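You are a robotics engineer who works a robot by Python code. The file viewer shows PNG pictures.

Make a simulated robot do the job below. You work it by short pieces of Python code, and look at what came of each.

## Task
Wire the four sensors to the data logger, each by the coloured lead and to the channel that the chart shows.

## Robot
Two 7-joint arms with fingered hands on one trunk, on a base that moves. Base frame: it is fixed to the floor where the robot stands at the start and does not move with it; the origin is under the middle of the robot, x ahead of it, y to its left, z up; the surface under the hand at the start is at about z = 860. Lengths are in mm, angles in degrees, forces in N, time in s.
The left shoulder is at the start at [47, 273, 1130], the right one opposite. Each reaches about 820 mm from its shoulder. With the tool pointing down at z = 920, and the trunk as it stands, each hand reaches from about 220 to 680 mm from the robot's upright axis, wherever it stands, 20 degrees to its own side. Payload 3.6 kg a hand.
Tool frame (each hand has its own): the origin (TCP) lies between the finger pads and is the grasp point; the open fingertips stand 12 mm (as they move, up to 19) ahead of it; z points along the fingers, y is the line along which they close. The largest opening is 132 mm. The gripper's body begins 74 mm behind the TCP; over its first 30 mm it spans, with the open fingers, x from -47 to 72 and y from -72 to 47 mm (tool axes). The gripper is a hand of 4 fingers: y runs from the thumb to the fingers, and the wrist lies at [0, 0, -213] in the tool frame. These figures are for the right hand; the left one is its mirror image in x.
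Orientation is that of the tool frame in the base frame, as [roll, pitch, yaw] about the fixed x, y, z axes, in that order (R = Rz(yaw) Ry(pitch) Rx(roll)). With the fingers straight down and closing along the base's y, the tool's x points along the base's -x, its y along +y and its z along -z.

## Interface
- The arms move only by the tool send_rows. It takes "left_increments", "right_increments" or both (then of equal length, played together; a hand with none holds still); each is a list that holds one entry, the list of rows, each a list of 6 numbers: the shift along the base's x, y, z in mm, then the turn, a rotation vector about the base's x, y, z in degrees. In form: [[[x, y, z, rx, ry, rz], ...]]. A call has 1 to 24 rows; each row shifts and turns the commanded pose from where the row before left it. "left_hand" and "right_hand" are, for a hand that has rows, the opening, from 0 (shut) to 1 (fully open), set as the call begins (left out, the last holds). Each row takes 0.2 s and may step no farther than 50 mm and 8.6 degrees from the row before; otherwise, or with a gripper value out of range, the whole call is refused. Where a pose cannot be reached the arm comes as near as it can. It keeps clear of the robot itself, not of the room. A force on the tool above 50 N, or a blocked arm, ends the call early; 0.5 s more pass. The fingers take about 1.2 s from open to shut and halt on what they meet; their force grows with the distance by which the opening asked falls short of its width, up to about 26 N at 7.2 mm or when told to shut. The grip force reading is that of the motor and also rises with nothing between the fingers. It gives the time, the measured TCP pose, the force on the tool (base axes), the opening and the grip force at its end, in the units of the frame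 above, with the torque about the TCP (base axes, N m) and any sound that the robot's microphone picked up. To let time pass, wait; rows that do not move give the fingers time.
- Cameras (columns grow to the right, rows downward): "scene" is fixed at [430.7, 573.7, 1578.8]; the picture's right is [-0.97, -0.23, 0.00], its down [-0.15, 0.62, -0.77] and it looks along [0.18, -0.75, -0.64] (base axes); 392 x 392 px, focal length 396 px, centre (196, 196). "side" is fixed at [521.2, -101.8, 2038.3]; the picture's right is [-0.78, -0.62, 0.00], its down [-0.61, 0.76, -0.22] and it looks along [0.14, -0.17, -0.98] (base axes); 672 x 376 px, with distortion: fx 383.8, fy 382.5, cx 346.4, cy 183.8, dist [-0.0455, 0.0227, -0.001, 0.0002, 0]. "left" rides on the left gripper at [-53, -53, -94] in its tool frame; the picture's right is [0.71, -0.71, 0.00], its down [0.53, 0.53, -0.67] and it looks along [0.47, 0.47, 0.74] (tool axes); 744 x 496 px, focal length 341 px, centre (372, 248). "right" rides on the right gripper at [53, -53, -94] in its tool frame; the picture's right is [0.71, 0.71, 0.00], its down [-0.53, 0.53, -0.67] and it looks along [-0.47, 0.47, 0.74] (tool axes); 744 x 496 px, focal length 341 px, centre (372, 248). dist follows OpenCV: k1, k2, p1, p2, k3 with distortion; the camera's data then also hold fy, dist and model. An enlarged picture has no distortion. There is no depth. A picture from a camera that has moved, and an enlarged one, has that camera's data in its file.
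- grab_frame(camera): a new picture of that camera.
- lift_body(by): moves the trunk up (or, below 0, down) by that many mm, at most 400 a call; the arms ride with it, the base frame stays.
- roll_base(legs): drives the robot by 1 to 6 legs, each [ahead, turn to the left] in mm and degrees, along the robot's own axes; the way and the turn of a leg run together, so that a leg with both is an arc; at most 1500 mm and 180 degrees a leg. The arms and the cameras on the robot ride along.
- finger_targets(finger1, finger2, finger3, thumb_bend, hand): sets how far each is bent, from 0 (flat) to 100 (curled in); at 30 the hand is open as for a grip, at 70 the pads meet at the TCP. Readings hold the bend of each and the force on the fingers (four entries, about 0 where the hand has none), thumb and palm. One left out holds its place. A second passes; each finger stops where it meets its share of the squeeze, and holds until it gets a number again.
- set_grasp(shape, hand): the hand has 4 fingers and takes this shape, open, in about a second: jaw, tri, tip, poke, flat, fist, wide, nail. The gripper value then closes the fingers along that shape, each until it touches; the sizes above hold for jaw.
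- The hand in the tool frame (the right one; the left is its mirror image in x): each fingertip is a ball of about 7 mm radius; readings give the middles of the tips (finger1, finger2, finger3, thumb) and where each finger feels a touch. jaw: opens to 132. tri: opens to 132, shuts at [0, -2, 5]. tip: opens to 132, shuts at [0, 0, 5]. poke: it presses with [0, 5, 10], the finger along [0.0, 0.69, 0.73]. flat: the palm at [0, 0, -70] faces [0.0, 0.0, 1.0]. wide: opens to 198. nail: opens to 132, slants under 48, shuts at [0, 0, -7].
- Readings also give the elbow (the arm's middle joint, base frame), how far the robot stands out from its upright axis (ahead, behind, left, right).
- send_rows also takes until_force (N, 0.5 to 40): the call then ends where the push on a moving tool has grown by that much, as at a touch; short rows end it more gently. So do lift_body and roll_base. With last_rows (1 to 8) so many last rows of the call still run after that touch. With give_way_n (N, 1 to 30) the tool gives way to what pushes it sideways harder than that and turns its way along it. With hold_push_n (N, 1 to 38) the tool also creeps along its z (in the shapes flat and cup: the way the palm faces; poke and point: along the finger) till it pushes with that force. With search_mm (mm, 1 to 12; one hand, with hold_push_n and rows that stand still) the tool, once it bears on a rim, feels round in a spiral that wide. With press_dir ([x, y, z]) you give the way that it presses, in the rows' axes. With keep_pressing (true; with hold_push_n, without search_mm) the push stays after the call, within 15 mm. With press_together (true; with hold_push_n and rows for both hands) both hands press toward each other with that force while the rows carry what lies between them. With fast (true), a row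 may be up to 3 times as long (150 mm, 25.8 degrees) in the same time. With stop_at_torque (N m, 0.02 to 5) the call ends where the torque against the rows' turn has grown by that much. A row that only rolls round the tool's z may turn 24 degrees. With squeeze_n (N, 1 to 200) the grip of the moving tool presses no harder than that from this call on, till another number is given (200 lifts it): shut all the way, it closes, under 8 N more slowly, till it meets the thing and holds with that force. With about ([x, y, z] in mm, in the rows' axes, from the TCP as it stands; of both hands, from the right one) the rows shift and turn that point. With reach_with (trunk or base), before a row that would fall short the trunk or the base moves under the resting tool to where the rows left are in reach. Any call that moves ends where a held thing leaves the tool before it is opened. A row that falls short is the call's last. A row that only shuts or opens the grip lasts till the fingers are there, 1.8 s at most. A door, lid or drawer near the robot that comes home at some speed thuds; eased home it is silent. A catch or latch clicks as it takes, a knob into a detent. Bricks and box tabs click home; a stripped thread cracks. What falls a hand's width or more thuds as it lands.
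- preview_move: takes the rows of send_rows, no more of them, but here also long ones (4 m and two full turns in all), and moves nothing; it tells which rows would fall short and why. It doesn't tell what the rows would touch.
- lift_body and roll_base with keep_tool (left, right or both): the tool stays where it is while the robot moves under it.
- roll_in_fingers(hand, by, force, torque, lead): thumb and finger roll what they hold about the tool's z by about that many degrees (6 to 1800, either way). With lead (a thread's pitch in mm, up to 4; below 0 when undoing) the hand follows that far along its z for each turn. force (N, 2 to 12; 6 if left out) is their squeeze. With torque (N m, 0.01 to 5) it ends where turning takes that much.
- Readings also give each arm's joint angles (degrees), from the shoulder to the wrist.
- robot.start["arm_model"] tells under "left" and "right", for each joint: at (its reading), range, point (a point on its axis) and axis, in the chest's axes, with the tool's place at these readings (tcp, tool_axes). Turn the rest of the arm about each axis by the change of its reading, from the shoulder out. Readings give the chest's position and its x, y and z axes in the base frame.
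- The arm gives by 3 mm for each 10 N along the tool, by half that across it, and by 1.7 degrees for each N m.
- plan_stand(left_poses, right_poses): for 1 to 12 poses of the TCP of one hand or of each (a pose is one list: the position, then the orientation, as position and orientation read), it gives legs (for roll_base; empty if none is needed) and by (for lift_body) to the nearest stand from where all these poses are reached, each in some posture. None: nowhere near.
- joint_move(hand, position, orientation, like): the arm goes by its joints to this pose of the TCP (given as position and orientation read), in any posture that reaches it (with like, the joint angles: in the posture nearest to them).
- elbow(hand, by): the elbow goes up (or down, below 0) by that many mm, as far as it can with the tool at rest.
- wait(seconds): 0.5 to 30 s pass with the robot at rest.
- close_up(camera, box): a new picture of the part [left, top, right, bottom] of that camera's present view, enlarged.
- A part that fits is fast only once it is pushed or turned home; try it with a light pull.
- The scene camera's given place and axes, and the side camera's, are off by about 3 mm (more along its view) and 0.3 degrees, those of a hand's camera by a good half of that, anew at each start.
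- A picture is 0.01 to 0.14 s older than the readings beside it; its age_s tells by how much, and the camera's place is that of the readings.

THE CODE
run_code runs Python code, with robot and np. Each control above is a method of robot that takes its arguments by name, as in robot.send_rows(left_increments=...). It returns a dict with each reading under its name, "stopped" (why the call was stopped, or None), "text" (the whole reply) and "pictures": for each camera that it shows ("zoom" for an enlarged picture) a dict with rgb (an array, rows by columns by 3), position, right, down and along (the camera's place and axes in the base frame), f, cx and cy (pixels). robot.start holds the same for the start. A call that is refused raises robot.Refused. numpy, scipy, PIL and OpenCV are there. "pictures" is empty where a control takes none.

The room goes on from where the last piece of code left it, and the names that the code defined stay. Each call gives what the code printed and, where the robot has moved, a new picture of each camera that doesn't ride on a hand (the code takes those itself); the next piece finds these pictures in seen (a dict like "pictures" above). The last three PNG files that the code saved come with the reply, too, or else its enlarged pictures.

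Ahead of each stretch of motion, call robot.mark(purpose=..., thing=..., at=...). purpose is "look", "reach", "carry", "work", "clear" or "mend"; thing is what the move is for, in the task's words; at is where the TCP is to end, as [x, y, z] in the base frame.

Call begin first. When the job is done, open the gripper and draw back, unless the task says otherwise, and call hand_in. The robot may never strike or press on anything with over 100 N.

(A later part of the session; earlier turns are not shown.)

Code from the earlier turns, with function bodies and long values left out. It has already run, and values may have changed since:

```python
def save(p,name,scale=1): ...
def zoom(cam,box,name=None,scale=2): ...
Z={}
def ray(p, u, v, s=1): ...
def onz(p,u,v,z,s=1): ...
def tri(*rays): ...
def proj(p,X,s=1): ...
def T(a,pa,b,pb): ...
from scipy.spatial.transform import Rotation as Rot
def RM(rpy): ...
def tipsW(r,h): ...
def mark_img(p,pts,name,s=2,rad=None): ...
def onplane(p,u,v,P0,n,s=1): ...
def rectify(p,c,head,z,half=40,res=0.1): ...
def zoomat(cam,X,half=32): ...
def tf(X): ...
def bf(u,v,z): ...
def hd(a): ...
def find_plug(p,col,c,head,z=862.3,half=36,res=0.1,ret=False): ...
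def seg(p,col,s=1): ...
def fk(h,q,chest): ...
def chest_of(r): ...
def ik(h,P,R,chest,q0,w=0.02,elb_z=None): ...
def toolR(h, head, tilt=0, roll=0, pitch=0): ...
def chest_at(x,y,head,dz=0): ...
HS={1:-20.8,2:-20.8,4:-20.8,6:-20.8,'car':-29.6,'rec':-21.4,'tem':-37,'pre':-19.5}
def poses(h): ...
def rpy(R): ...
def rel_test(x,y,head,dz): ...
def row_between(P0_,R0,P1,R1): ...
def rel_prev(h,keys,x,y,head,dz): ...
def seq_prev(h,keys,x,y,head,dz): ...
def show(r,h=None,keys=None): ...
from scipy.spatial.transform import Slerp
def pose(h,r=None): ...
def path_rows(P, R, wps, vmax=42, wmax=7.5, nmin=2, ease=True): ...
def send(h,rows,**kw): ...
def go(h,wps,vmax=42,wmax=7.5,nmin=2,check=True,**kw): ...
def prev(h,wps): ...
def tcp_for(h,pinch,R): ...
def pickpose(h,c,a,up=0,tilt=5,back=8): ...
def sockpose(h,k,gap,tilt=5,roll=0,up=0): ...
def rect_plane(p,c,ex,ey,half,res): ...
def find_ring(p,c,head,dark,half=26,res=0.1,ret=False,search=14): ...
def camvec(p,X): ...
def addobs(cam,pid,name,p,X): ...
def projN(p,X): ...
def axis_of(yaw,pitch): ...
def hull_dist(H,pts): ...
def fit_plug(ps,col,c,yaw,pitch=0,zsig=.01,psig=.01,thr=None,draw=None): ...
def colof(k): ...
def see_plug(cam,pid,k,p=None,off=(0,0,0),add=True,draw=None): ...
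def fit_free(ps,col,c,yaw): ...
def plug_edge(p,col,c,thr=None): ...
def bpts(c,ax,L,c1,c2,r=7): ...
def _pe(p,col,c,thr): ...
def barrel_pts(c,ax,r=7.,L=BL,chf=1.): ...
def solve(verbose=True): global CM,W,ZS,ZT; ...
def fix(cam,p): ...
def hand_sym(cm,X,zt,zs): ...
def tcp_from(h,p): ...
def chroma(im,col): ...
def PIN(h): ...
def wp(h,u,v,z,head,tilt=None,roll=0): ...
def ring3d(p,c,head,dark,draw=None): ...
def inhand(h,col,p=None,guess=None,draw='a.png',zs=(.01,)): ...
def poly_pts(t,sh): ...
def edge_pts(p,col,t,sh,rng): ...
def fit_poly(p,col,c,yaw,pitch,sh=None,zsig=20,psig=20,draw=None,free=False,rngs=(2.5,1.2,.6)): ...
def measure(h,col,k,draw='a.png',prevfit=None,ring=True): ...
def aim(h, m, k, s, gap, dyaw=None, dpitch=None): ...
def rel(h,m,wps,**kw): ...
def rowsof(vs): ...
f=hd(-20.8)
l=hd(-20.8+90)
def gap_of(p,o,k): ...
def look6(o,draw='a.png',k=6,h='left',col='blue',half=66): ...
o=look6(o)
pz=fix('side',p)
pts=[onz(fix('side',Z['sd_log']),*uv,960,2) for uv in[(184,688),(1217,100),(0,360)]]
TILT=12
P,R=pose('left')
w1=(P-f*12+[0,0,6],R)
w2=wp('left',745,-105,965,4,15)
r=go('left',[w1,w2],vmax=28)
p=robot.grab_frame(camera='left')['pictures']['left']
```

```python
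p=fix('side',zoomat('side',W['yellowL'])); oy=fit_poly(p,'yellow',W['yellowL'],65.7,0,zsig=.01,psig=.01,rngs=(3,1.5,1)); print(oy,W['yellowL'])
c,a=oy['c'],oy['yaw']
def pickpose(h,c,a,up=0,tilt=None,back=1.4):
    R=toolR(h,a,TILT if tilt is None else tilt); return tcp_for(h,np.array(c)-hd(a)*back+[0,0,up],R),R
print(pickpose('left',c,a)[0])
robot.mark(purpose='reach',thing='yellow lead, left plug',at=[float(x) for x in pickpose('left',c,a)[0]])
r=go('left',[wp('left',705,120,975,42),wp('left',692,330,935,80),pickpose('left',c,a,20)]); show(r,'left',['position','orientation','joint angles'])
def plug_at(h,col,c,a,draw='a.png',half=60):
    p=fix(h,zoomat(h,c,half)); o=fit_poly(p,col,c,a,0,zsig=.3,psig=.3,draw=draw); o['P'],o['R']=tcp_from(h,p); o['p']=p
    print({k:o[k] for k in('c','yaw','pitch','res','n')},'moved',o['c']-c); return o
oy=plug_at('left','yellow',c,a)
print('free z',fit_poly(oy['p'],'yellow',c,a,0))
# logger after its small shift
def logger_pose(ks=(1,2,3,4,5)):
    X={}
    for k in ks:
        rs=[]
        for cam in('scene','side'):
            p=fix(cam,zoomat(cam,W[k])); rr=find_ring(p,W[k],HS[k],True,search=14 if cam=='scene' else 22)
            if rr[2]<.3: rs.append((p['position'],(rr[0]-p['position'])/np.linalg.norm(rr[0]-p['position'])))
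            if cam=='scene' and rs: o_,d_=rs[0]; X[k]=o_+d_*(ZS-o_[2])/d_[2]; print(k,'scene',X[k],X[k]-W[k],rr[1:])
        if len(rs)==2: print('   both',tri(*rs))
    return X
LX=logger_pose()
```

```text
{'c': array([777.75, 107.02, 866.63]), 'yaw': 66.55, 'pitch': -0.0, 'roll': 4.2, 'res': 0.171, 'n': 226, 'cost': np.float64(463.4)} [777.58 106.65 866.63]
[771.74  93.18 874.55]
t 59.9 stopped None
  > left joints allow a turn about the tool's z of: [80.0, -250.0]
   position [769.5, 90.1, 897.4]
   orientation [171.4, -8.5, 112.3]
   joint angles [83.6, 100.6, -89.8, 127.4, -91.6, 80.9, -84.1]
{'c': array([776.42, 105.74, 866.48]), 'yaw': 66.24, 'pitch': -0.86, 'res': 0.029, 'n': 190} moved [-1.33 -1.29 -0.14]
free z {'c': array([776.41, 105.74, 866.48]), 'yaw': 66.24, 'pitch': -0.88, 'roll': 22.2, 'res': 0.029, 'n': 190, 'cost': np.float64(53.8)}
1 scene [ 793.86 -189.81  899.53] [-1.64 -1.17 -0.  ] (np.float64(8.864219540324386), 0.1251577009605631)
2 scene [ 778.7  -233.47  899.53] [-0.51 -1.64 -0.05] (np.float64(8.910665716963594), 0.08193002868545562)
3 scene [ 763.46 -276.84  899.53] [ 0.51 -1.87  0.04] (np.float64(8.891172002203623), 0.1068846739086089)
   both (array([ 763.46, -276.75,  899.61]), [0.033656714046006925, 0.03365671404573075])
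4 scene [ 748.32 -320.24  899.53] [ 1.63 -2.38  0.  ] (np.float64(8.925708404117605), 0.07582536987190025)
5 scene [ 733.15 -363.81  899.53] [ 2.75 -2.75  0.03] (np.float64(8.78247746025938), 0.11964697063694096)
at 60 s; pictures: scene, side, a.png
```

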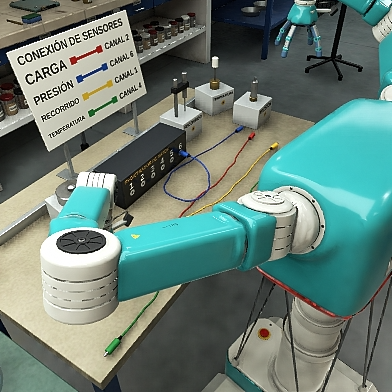

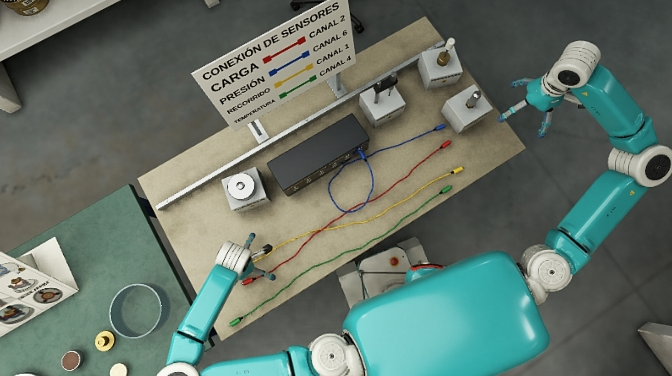

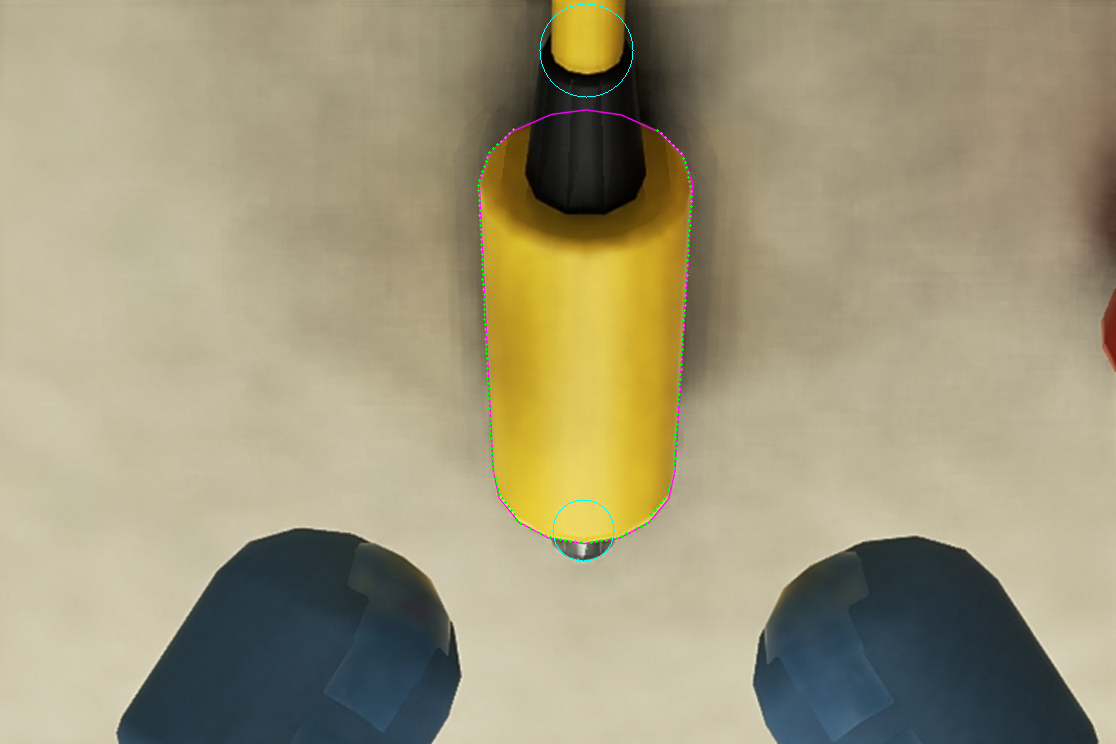

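```python
def set_logger(X):
    ks=sorted(X); A=np.array([X[k] for k in ks]); d=np.polyfit(ks,A,1)
    for k in range(1,7): W[k]=d[0]*k+d[1]; HS[k]=float(np.degrees(np.arctan2(d[0][1],d[0][0]))+90)
    print('logger',HS[1],np.linalg.norm(d[0]),W[1],W[6])
set_logger(LX)
P,R=oy['P'],oy['R']
e=[(onplane(oy['p'],*uv,P+R[:,2]*5,R[:,2],1.5)-P)@R for uv in[(461,675),(753,682)]]; print(e,[(x[0]-x[1])/2**.5 for x in e])
LAT={'left':np.mean([(x[0]-x[1])/2**.5 for x in e])}; print(LAT)
def lat_tool(h): return np.array([1,-1,0])/2**.5 if h=='left' else np.array([1,1,0])/2**.5   # toward the plug's left
def down_to(h,o,dz=-.3,back=1.4,tilt=None):
    Pp,Rp=pickpose(h,o['c'],o['yaw'],dz,tilt,back); Pp=Pp-Rp@lat_tool(h)*LAT[h]
    mid=Pp.copy(); mid[2]=(Pp[2]*.5+o['P'][2]*.5)
    rows=path_rows(o['P'],o['R'],[(mid,Rp),(Pp,Rp)],vmax=8); print('to',Pp)
    return send(h,rows)
r=down_to('left',oy); show(r,'left',['position','orientation','contact_force','fingertips'])
oy2=plug_at('left','yellow',oy['c'],oy['yaw'],'b.png'); print('in tool',(oy2['c']-oy2['P'])@oy2['R'],oy2['P'])
```

```text
logger -19.248438782069954 46.0520921451776 [ 793.86 -189.88  899.53] [ 717.95 -407.27  899.53]
[array([ 5.54, 17.  ,  5.  ]), array([19.04,  4.42,  5.  ])] [np.float64(-8.09843899078991), np.float64(10.336922549912607)]
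{'left': np.float64(1.1192417795613485)}
to [771.36  91.48 874.11]
t 61.1 stopped None
  > left joints allow a turn about the tool's z of: [80.0, -250.0]
   position [772.9, 93.4, 873.9]
   orientation [171.5, -8.6, 111.7]
   contact_force [0.6, 0.5, -0.2]
   fingertips [[-97.4, -0.4, -11.5], [-0.8, 23.2, 4.9], [22.5, -0.5, 5.4], [0.6, -98.3, -11.8]]
{'c': array([775.82, 105.79, 865.83]), 'yaw': 66.16, 'pitch': -0.7, 'res': 0.004, 'n': 181} moved [-0.6   0.06 -0.65]
in tool [ 9.42  6.62 10.68] [772.22  92.78 873.86]
at 61 s; pictures: scene, side, b.png
```

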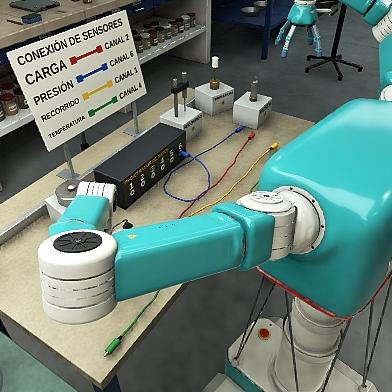

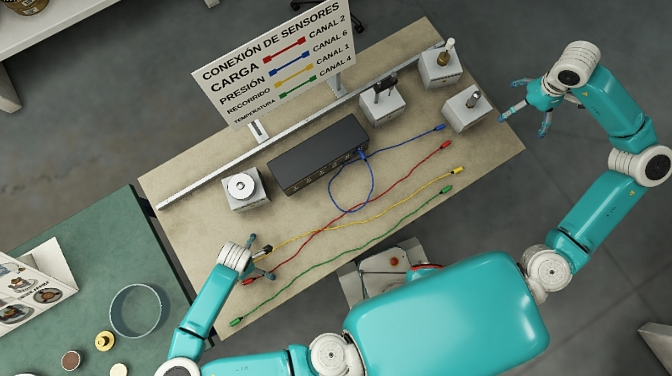

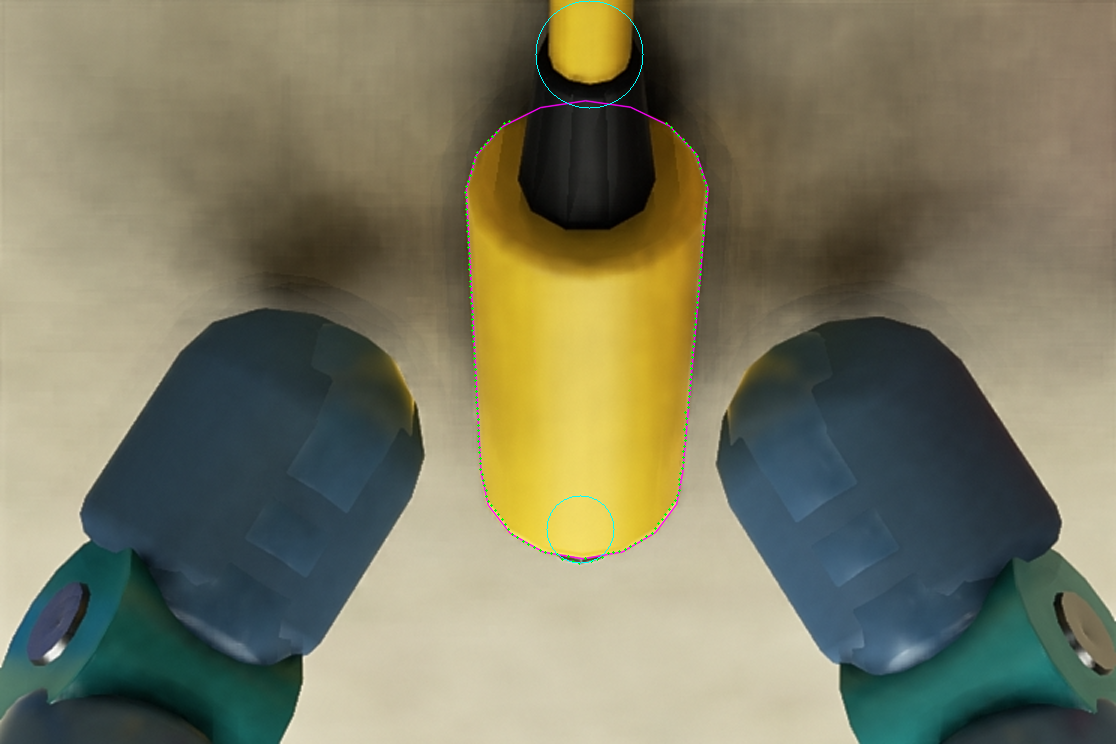

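```python
d=-hd(66.2)*2.8+hd(66.2+90)*1.0+[0,0,-1.6]
r=send('left',rowsof([d*.6,d*.4]))
r=robot.finger_targets(finger2=73,finger3=73,hand='left'); show(r,'left')
oy3=plug_at('left','yellow',oy2['c'],oy2['yaw'],'a.png'); print('in tool',(oy3['c']-oy3['P'])@oy3['R'],oy3['P'])
```

```text
t 63.4 stopped None
  > left_mean force: [0.31, 0.27, 2.84]
  > left_touch: [-, [-0.1, 14.1, 11.0], [13.0, 3.2, 7.7], -]
  > right_mean force: [-0.06, 0.12, -0.01]
   position [772.3, 91.4, 873.8]
   orientation [171.5, -8.6, 111.7]
   contact_force [0.5, -0.4, 6.1]
   torque [-0.01, -0.06, -0.02]
   opening 122.9
   grasp_force 9.0
   shape fingers
   bend [5.0, 63.0, 64.0, 3.0]
   finger forces [0.0, 10.7, 7.1, 0.0, 0.1, 0.0]
   fingertips [[-97.4, -0.4, -11.5], [0.5, 16.3, 7.7], [15.5, 0.2, 7.0], [0.6, -98.3, -11.8]]
   joint angles [80.6, 99.0, -91.0, 126.3, -94.4, 77.9, -83.8]
   elbow [644.4, 304.0, 1187.6]
{'c': array([778.52, 105.35, 867.25]), 'yaw': 66.17, 'pitch': -0.34, 'res': 0.032, 'n': 139} moved [ 2.7  -0.44  1.42]
in tool [ 9.09  7.61 11.22] [773.83  92.22 875.73]
at 63 s; pictures: scene, side, a.png
```

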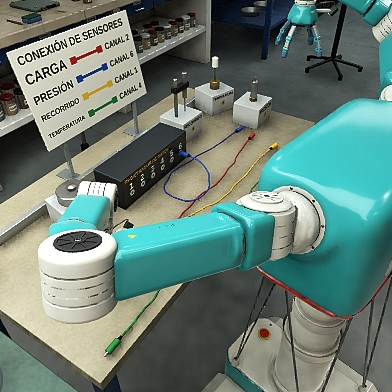

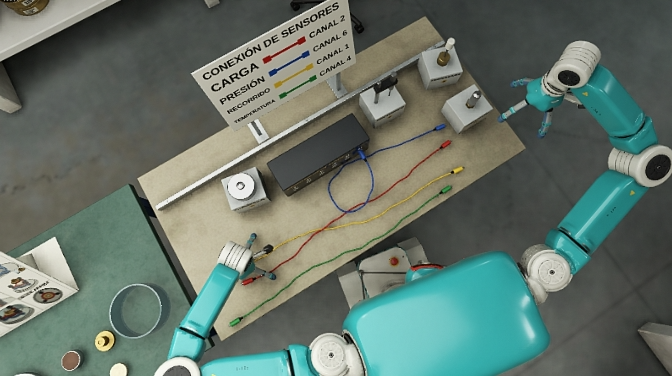

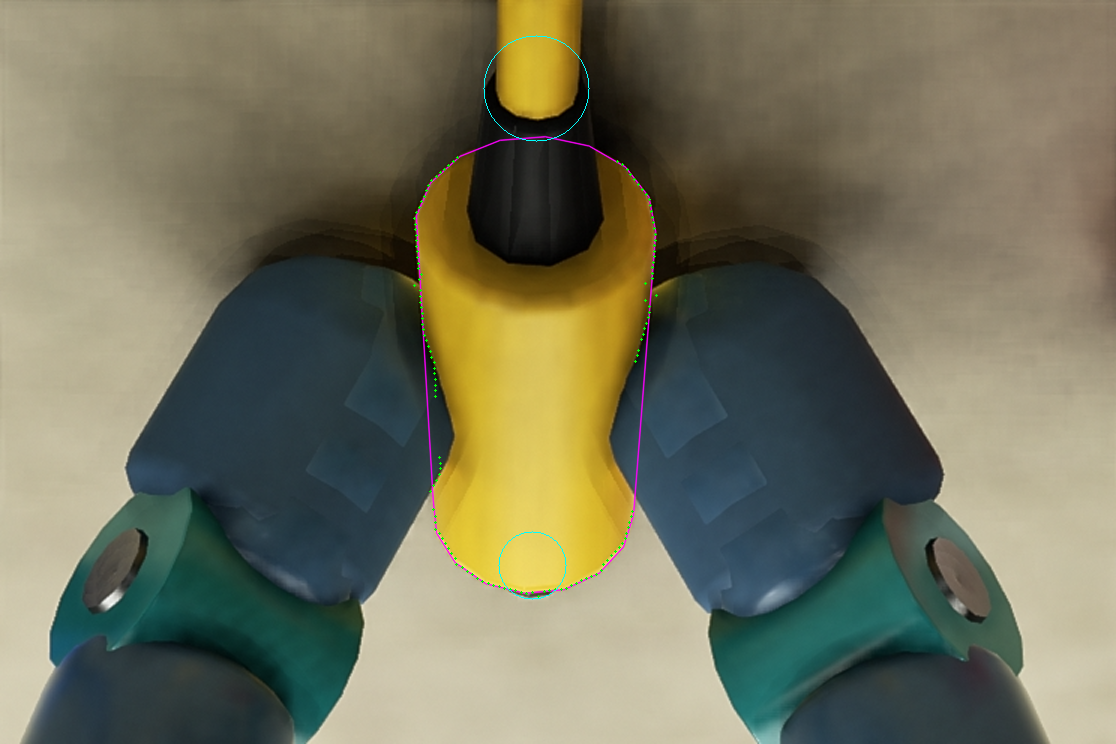

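```python
f=hd(HS[1]); l=hd(HS[1]+90)
robot.mark(purpose='carry',thing='yellow lead, left plug to channel 1',at=[float(x) for x in W[1]-f*35+[0,0,8]])
def prepose(h,k,gap=22,up=9,roll=0,tilt=None):
    R=toolR(h,HS[k],TILT if tilt is None else tilt,roll); return tcp_for(h,W[k]-hd(HS[k])*(25.1+gap)+[0,0,up],R),R
P,R=pose('left')
r=go('left',[(P+[0,0,14],R),wp('left',722,355,908,62),wp('left',750,295,916,24),wp('left',760,200,914,2),prepose('left',1)],vmax=34); show(r,'left')
inh=((oy3['c']-oy3['P'])@oy3['R'],oy3['R'].T@hd(66.2))
m=measure('left','yellow',1,prevfit=inh)
save(robot.grab_frame(camera='left')['pictures']['left'],'b.png',1.5)
```

```text
t 66.7 stopped None
  > left_touch: [-, [3.5, 11.7, 8.8], [12.7, 3.0, 9.0], -]
  > left joints allow a turn about the tool's z of: [30.0, -310.0]
   position [734.2, -170.7, 914.9]
   orientation [171.7, -8.5, 26.3]
   contact_force [1.1, 0.5, -0.2]
   torque [0.0, 0.05, 0.02]
   opening 122.9
   grasp_force 6.6
   shape fingers
   bend [5.0, 63.0, 63.0, 3.0]
   finger forces [0.0, 6.8, 6.8, 0.1, 0.0, 0.0]
   fingertips [[-97.4, -0.4, -11.5], [0.6, 14.0, 8.7], [16.1, -0.6, 8.1], [0.6, -98.3, -11.8]]
   joint angles [93.2, 62.7, -85.6, 119.6, -94.9, 77.0, -136.8]
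   elbow [737.3, 122.2, 1185.8]
plug {'c': array([ 748.38, -174.96,  906.55]), 'yaw': -21.64, 'pitch': 3.65, 'res': 0.029, 'n': 129} in tool [ 8.56  8.23 10.12] tip [ 771.66 -184.2   908.15]
socket by size [ 792.62 -190.04  899.74] ahead 21.72 left 1.39 up -8.40
socket on plane [ 793.68 -190.4   899.09] ahead 22.83 left 1.40 up -9.05
ring r (np.float64(9.060113449898807), 0.0363439606222542)
at 70 s; pictures: scene, side, a.png, c.png, b.png
```

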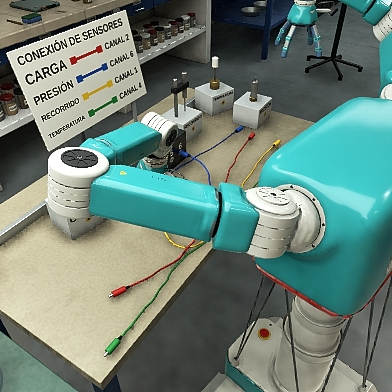

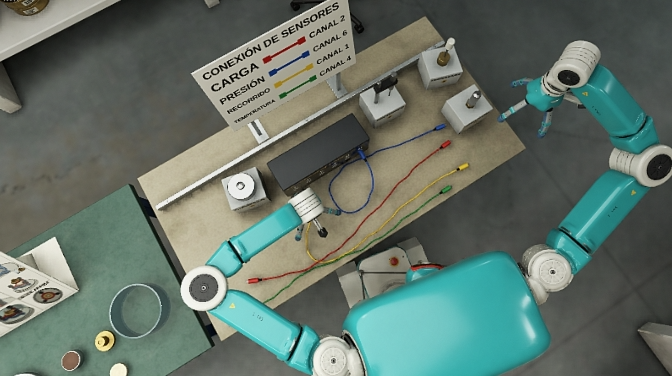

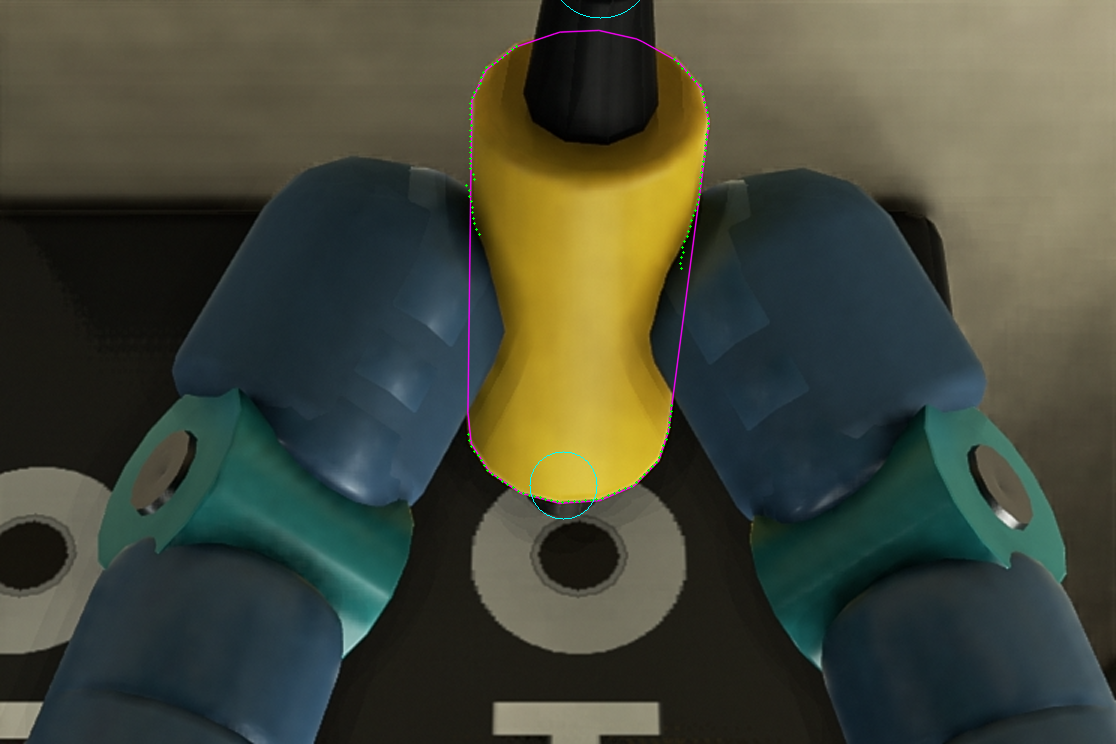

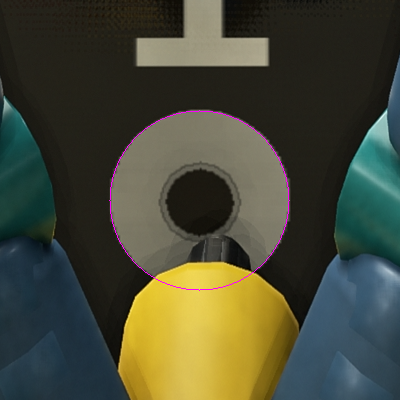

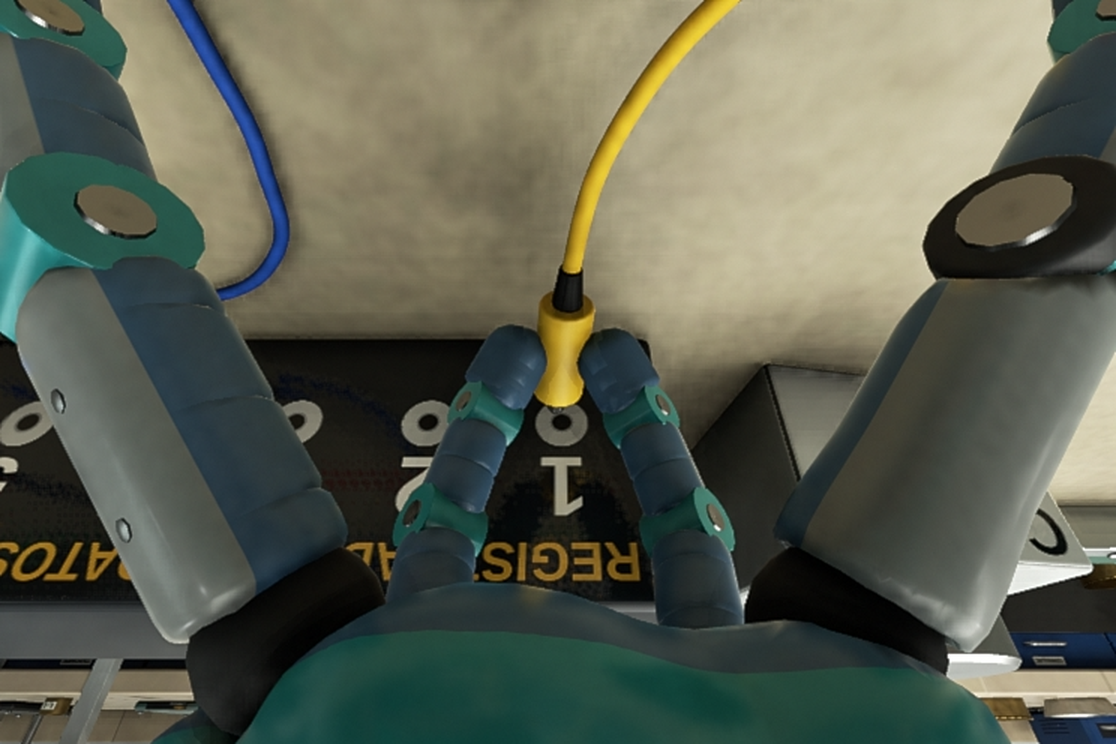

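```python
r=robot.finger_targets(finger1=62,thumb_bend=55,hand='left'); show(r,'left',['bend','fingertips'])
s=(m['s_size']*.5+m['s_plane']*.5)
P1,R1=aim('left',m,1,s,11,dpitch=-1); P2,R2=aim('left',m,1,s,4,dpitch=-1)
r=rel('left',m,[(P1+[0,0,-.5],R1),(P2+[0,0,-1],R2)],vmax=8); show(r,'left',['position','contact_force','bend','fingertips','finger forces'])
m=measure('left','yellow',1,prevfit=m['inh'])
save(zoom('side',[200,170,480,350]),'b.png',1.5)
```

```text
t 71.9 stopped None
  > left_mean force: [0.17, 0.14, -0.05]
  > right_mean force: [0.04, -0.04, -0.02]
   bend [43.0, 69.0, 70.0, 55.0]
   fingertips [[-50.3, 0.0, 10.0], [-0.7, 8.2, 5.8], [8.0, 0.1, 3.7], [0.7, -32.0, 5.1]]
t 73.0 stopped None
  > left joints allow a turn about the tool's z of: [30.0, -310.0]
   position [754.1, -176.8, 904.6]
   contact_force [0.6, 0.8, 0.0]
   bend [62.0, 69.0, 70.0, 56.0]
   fingertips [[-20.3, 0.1, 4.4], [-0.7, 8.2, 5.8], [8.0, 0.1, 3.7], [0.2, -31.4, 5.7]]
   finger forces [0.0, 0.1, 0.0, 0.0, 0.0, 0.0]
plug {'c': array([ 791.35, -188.59,  900.46]), 'yaw': -197.41, 'pitch': 41.76, 'res': 0.045, 'n': 21} in tool [26.11 26.35 12.55] tip [ 773.48 -182.99  917.18]
socket by size [ 793.02 -190.35  900.8 ] ahead 20.87 left -0.51 up -16.37
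socket on plane [ 793.63 -190.53  900.4 ] ahead 21.51 left -0.48 up -16.77
ring r (np.float64(9.044594545910318), 0.04173823806173971)
at 73 s; pictures: scene, side, a.png, c.png, b.png
```

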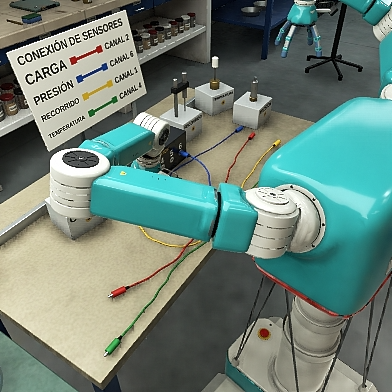

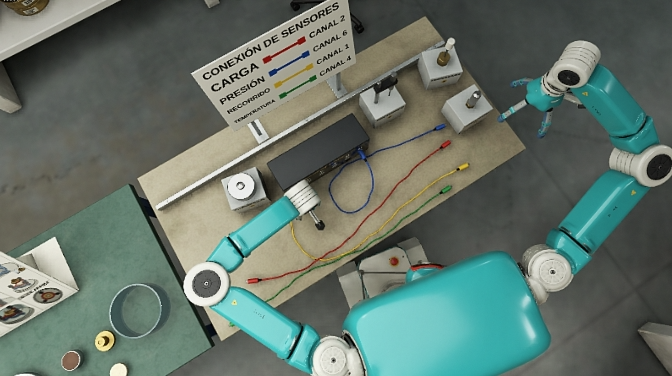

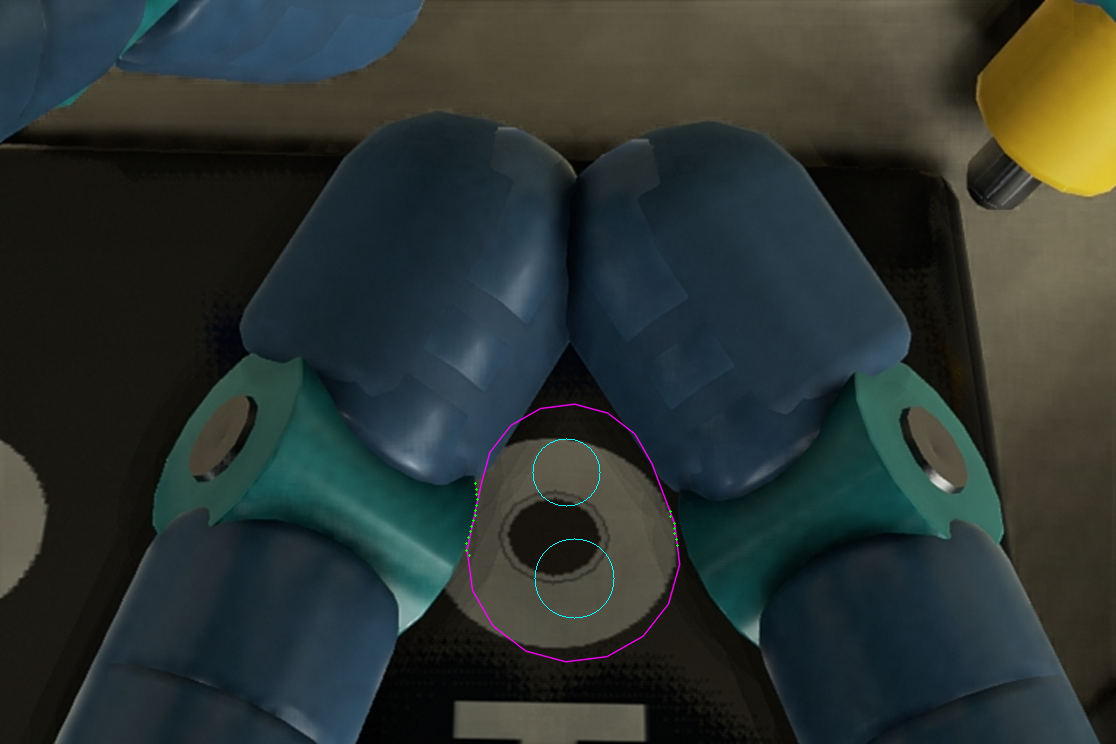

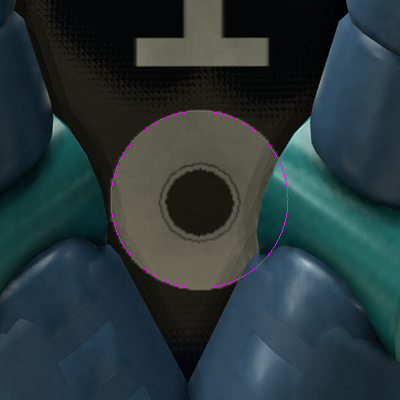

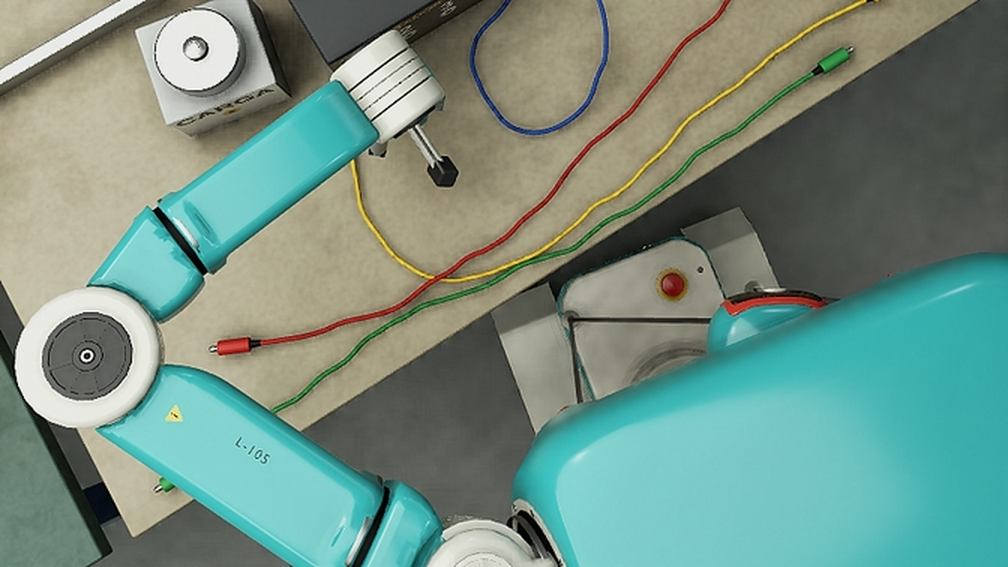

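```python
p=fix('left',robot.grab_frame(camera='left')['pictures']['left']); save(p,'b.png',1.5)
P,R=tcp_from('left',robot.grab_frame(camera='left')['pictures']['left'])
# rough place from the enlarged picture
pz=fix('left',zoomat('left',np.array([768.4,-182,898.]),90)); save(pz,'a.png',1.5); Z['drop']=pz
save(zoomat('scene',np.array([770,-160,867.]),32),'c.png',2)
```

```text
at 73 s; pictures: b.png, a.png, c.png
```

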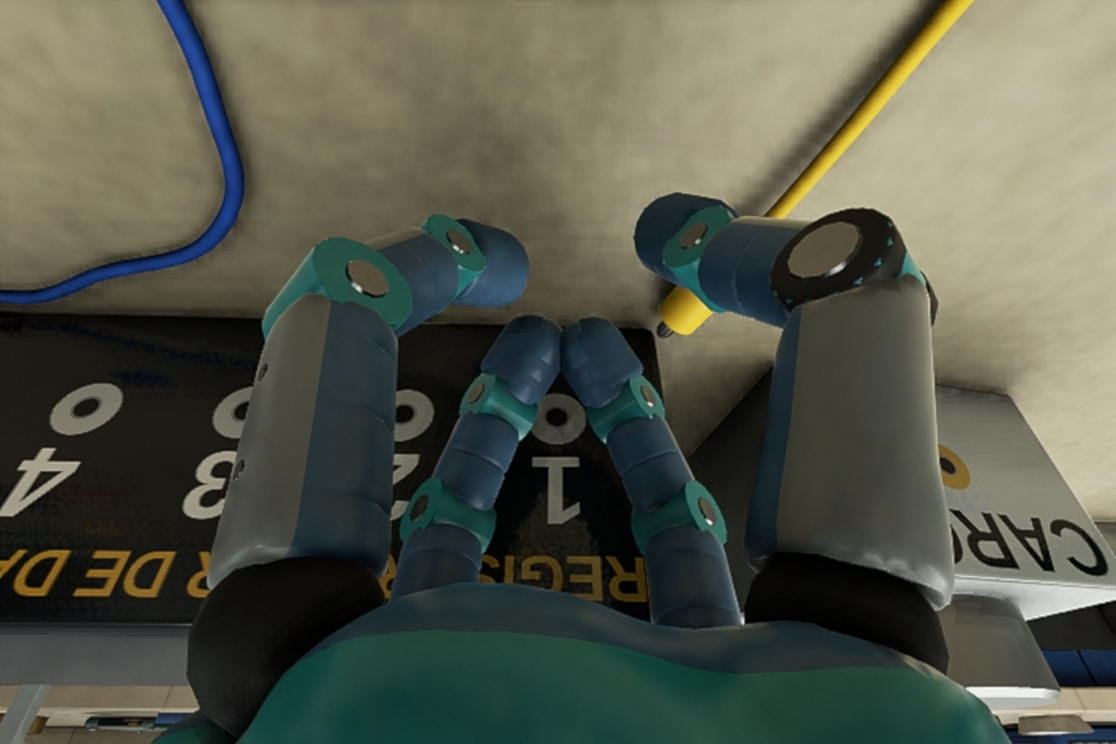

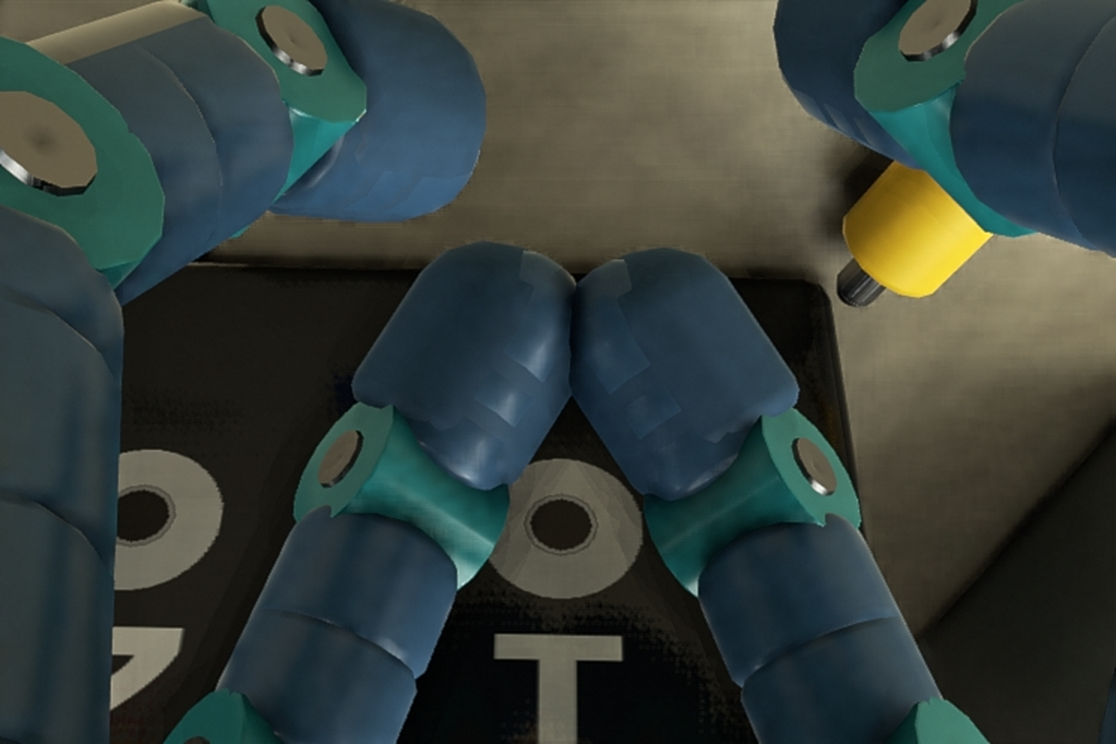

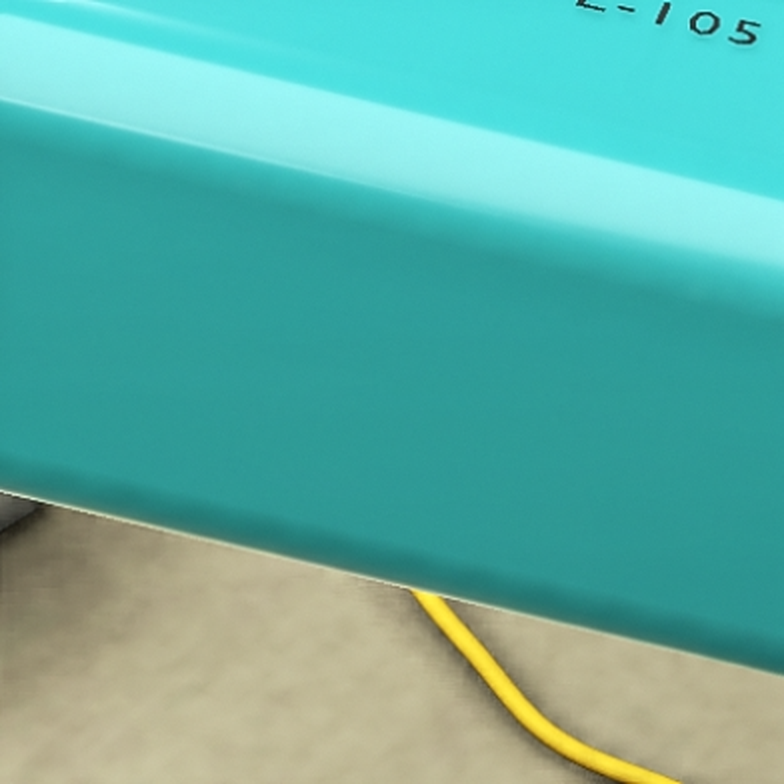

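```python
pw=fix('left',robot.grab_frame(camera='left')['pictures']['left'])
tipb=onz(Z['drop'],856,286,866.8,1.5); front=onz(Z['drop'],893,245,866.8,1.5)
c1=onz(pw,776,213,862.5,1.5); c2=onz(pw,870,107,862.3,1.5); c3=onz(pw,957,2,862.3,1.5)
cor=onz(Z['drop'],828,283,859.8,1.5)
for n,x in dict(tipball=tipb,front=front,c1=c1,c2=c2,c3=c3,corner=cor).items(): print(n,x,tf(x))
d=tipb-c1; print(np.degrees(np.arctan2(d[1],d[0])))
ay=np.degrees(np.arctan2(d[1],d[0])); cy=tipb-hd(ay)*22.6; print(cy,tf(cy))
cmap=lambda X: onz(fix('side',Z['sd_car']),*X,2) if False else None
CAR=[onz(fix('side',Z['sd_car']),*uv,938.5,2) for uv in[(425,675),(893,494),(748,92),(287,268)]]
print([tf(x) for x in CAR])
```

```text
tipball [ 802.01 -154.96  866.8 ] [805.96 132.91 866.8 ]
front [ 795.92 -149.75  866.8 ] [798.44 135.69 866.8 ]
c1 [ 766.93 -118.71  862.5 ] [760.47 154.74 862.5 ]
c2 [742.83 -98.68 862.3 ] [730.93 165.16 862.3 ]
c3 [725.13 -85.57 862.3 ] [709.78 171.32 862.3 ]
corner [ 808.46 -158.59  859.8 ] [813.27 131.74 859.8 ]
-45.93729549599257
[ 786.29 -138.72  866.8 ] [785.58 142.69 866.8 ]
[array([842.99, 289.66, 938.5 ]), array([825.7 , 183.11, 938.5 ]), array([922.93, 167.39, 938.5 ]), array([940.  , 274.11, 938.5 ])]
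at 73 s; pictures: none, as the robot has not moved
```

```python
TILT=6
def PIN(h): return np.array([8.5 if h=='left' else -8.5,8.5,9.5])   # where the plug's axis lies between the leading tips
robot.mark(purpose='mend',thing='yellow lead, left plug (pick up again)',at=[float(x) for x in pickpose('left',cy,ay)[0]])
print(pickpose('left',cy,ay,0)[0])
print(prev('left',[pickpose('left',cy,ay,18),pickpose('left',cy,ay,-1),prepose('left',1),prepose('left',1,-10,0,tilt=19)]))
P,R=pose('left'); P1,R1=pickpose('left',cy,ay,18)
mid=((P+P1)/2-f*6+[0,0,4],Slerp([0,1],Rot.from_matrix([R,R1]))(.5).as_matrix())
r=go('left',[mid,(P1,R1)],vmax=16,wmax=6,left_hand=0.16); show(r,'left')
save(robot.grab_frame(camera='left')['pictures']['left'],'b.png',1.5)
oy=plug_at('left','yellow',cy,ay)
```

```text
[ 776.31 -128.41  874.99]
left hand would fall short: row 1, 2 (row 1: joint 7 at its end (1 is at the shoulder); short by 10.0 mm and 5.0 degrees; another posture of the arm reaches the last pose; with reach_with the robot looks for a place from which the rows are in reach)
Traceback (most recent call last):
  File "code74", line 9, in <module>
    r=go('left',[mid,(P1,R1)],vmax=16,wmax=6,left_hand=0.16); show(r,'left')
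  File "code21", line 29, in go
    if 'every row is in reach' not in t: raise RuntimeError(t[:500])
                                         ^^^^^^^^^^^^^^^^^^^^^^^^^^^
RuntimeError: left hand would fall short: row 4, 5 (row 4: joint 7 at its end (1 is at the shoulder); short by 4.0 mm and 2.0 degrees; another posture of the arm reaches the last pose; with reach_with the robot looks for a place from which the rows are in reach)
left fingertips at the last pose, as now bent (base frame): [[756.0, -128.0, 887.0], [776.0, -136.0, 889.0], [784.0, -128.0, 890.0], [777.0, -97.0, 885.0]]
at 73 s; pictures: scene, side
```

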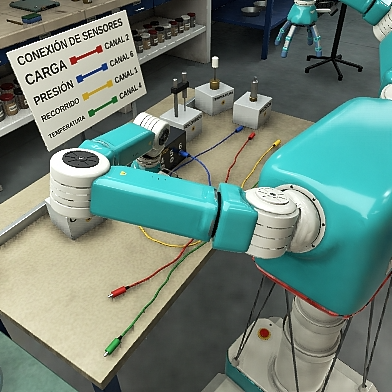

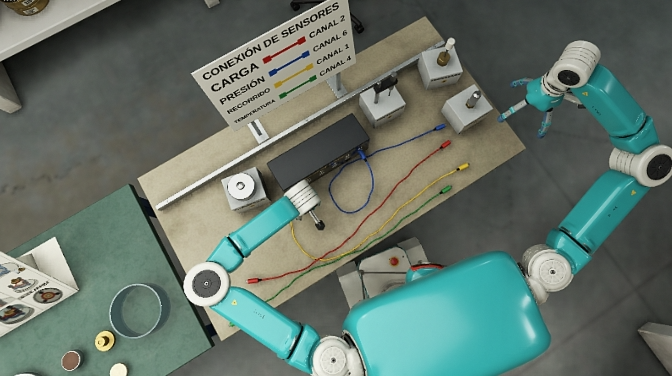

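```python
AH=-39
print(prev('left',[pickpose('left',cy,AH,18),pickpose('left',cy,AH,-1),pickpose('left',cy,AH-1.5,-1),prepose('left',1),prepose('left',1,-10,0,tilt=19)]))
P,R=pose('left'); P1,R1=pickpose('left',cy,AH,18)
mid=((P+P1)/2-f*6+[0,0,4],Slerp([0,1],Rot.from_matrix([R,R1]))(.5).as_matrix())
r=go('left',[mid,(P1,R1)],vmax=16,wmax=6,left_hand=0.18); show(r,'left')
save(robot.grab_frame(camera='left')['pictures']['left'],'b.png',1.5)
oy=plug_at('left','yellow',cy,ay)
```

```text
every row is in reach
t 74.5 stopped None
  > left joints allow a turn about the tool's z of: [0.0, -340.0]
   position [775.7, -129.1, 892.9]
   orientation [175.5, -4.3, 6.0]
   contact_force [0.5, 0.9, 0.7]
   torque [-0.02, -0.01, 0.0]
   opening 34.6
   grasp_force 0.0
   shape wide
   bend [59.0, 59.0, 59.0, 60.0]
   finger forces [0.0, 0.0, 0.0, 0.1, 0.1, 0.1]
   fingertips [[-24.2, -0.4, 4.8], [-0.3, 25.3, 5.3], [23.9, 0.7, 4.8], [0.4, -24.2, 6.0]]
   joint angles [87.2, 69.9, -85.1, 113.3, -89.5, 72.8, -172.4]
   elbow [727.2, 165.8, 1169.0]
{'c': array([ 783.94, -138.48,  866.68]), 'yaw': -42.58, 'pitch': -0.99, 'res': 0.002, 'n': 197} moved [-2.35  0.24 -0.12]
at 74 s; pictures: scene, side, b.png, a.png
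```

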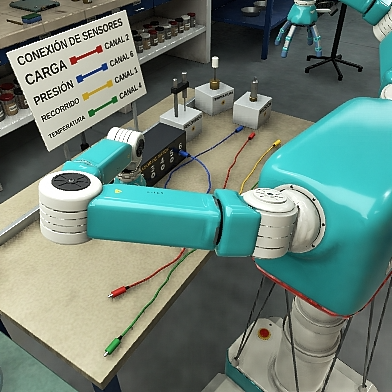

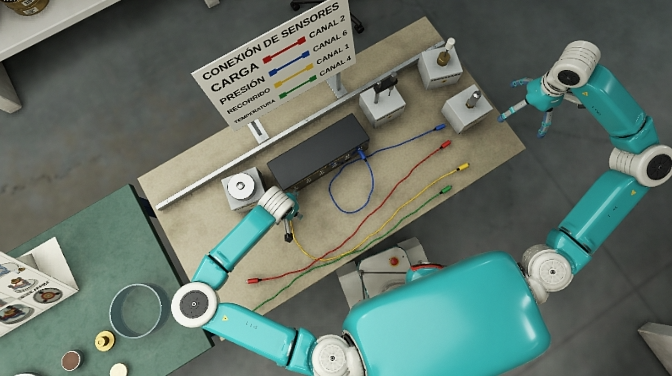

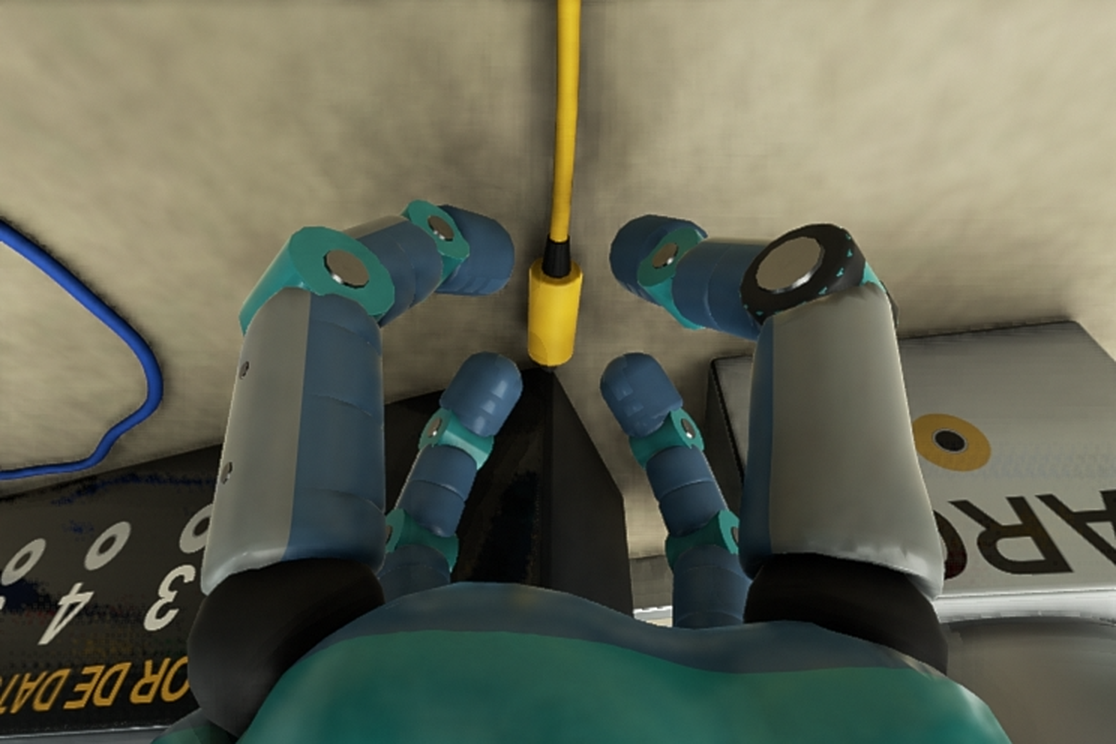

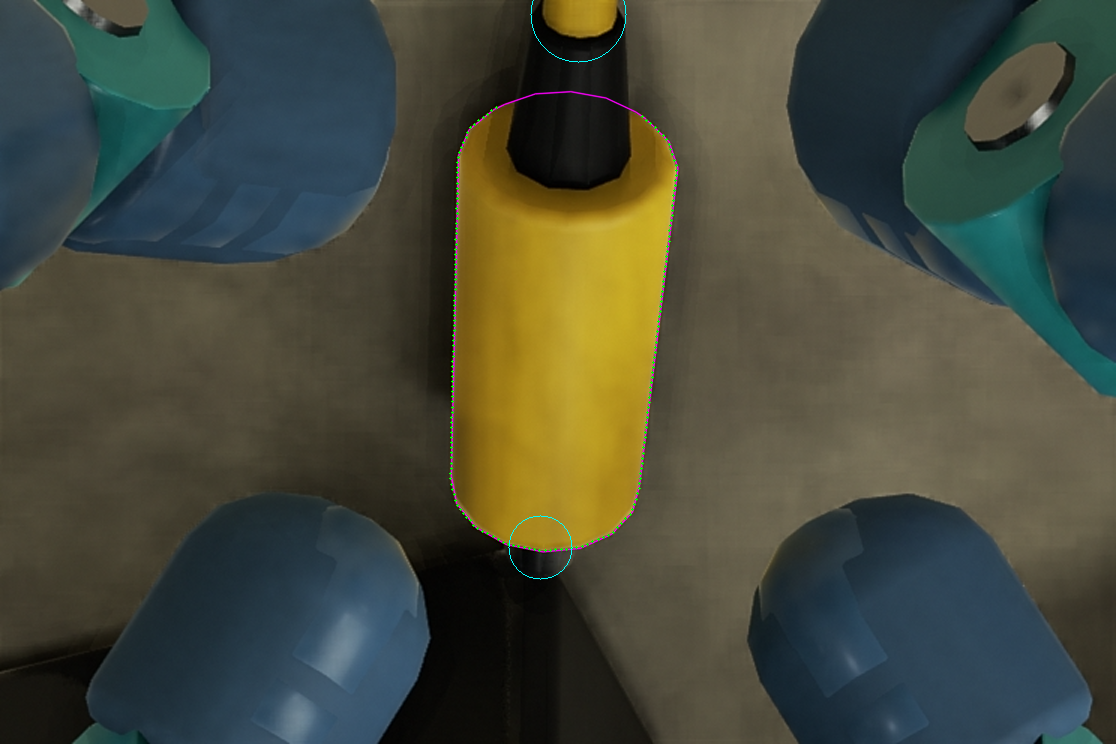

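```python
o2=dict(oy); o2['yaw']=-38.5
r=down_to('left',o2,dz=0.3,back=2.2); show(r,'left',['position','orientation','contact_force','fingertips','finger forces'])
oy2=plug_at('left','yellow',oy['c'],oy['yaw'],'a.png')
def intool(h,o):
    x=(o['c']-o['P'])@o['R']; Ft=np.array([1 if h=='left' else -1,1,0])/2**.5
    ax=axis_of(o['yaw'],o['pitch'])@o['R']
    print('in tool: ahead %.1f left %.1f z %.1f | yaw %.1f tilt %.1f'%(x@Ft,x@lat_tool(h),x[2],np.degrees(np.arctan2(ax@lat_tool(h),ax@Ft)),np.degrees(np.arcsin(ax[2]))))
    return x,ax
intool('left',oy2)
```

```text
to [ 771.39 -129.93  875.17]
t 75.4 stopped None
  > left joints allow a turn about the tool's z of: [0.0, -340.0]
   position [771.1, -130.1, 876.0]
   orientation [176.2, -4.2, 6.6]
   contact_force [-0.9, -0.2, -0.7]
   fingertips [[-24.2, -0.4, 4.8], [0.7, 25.1, 6.0], [23.9, 0.7, 4.8], [0.4, -24.2, 6.0]]
   finger forces [0.0, 0.0, 0.0, 0.1, 0.0, 0.0]
{'c': array([ 784.42, -137.7 ,  866.56]), 'yaw': -42.55, 'pitch': -0.81, 'res': 0.002, 'n': 188} moved [ 0.48  0.79 -0.12]
in tool: ahead 14.9 left 1.7 z 11.8 | yaw -4.1 tilt 6.5
at 75 s; pictures: scene, side, a.png
```

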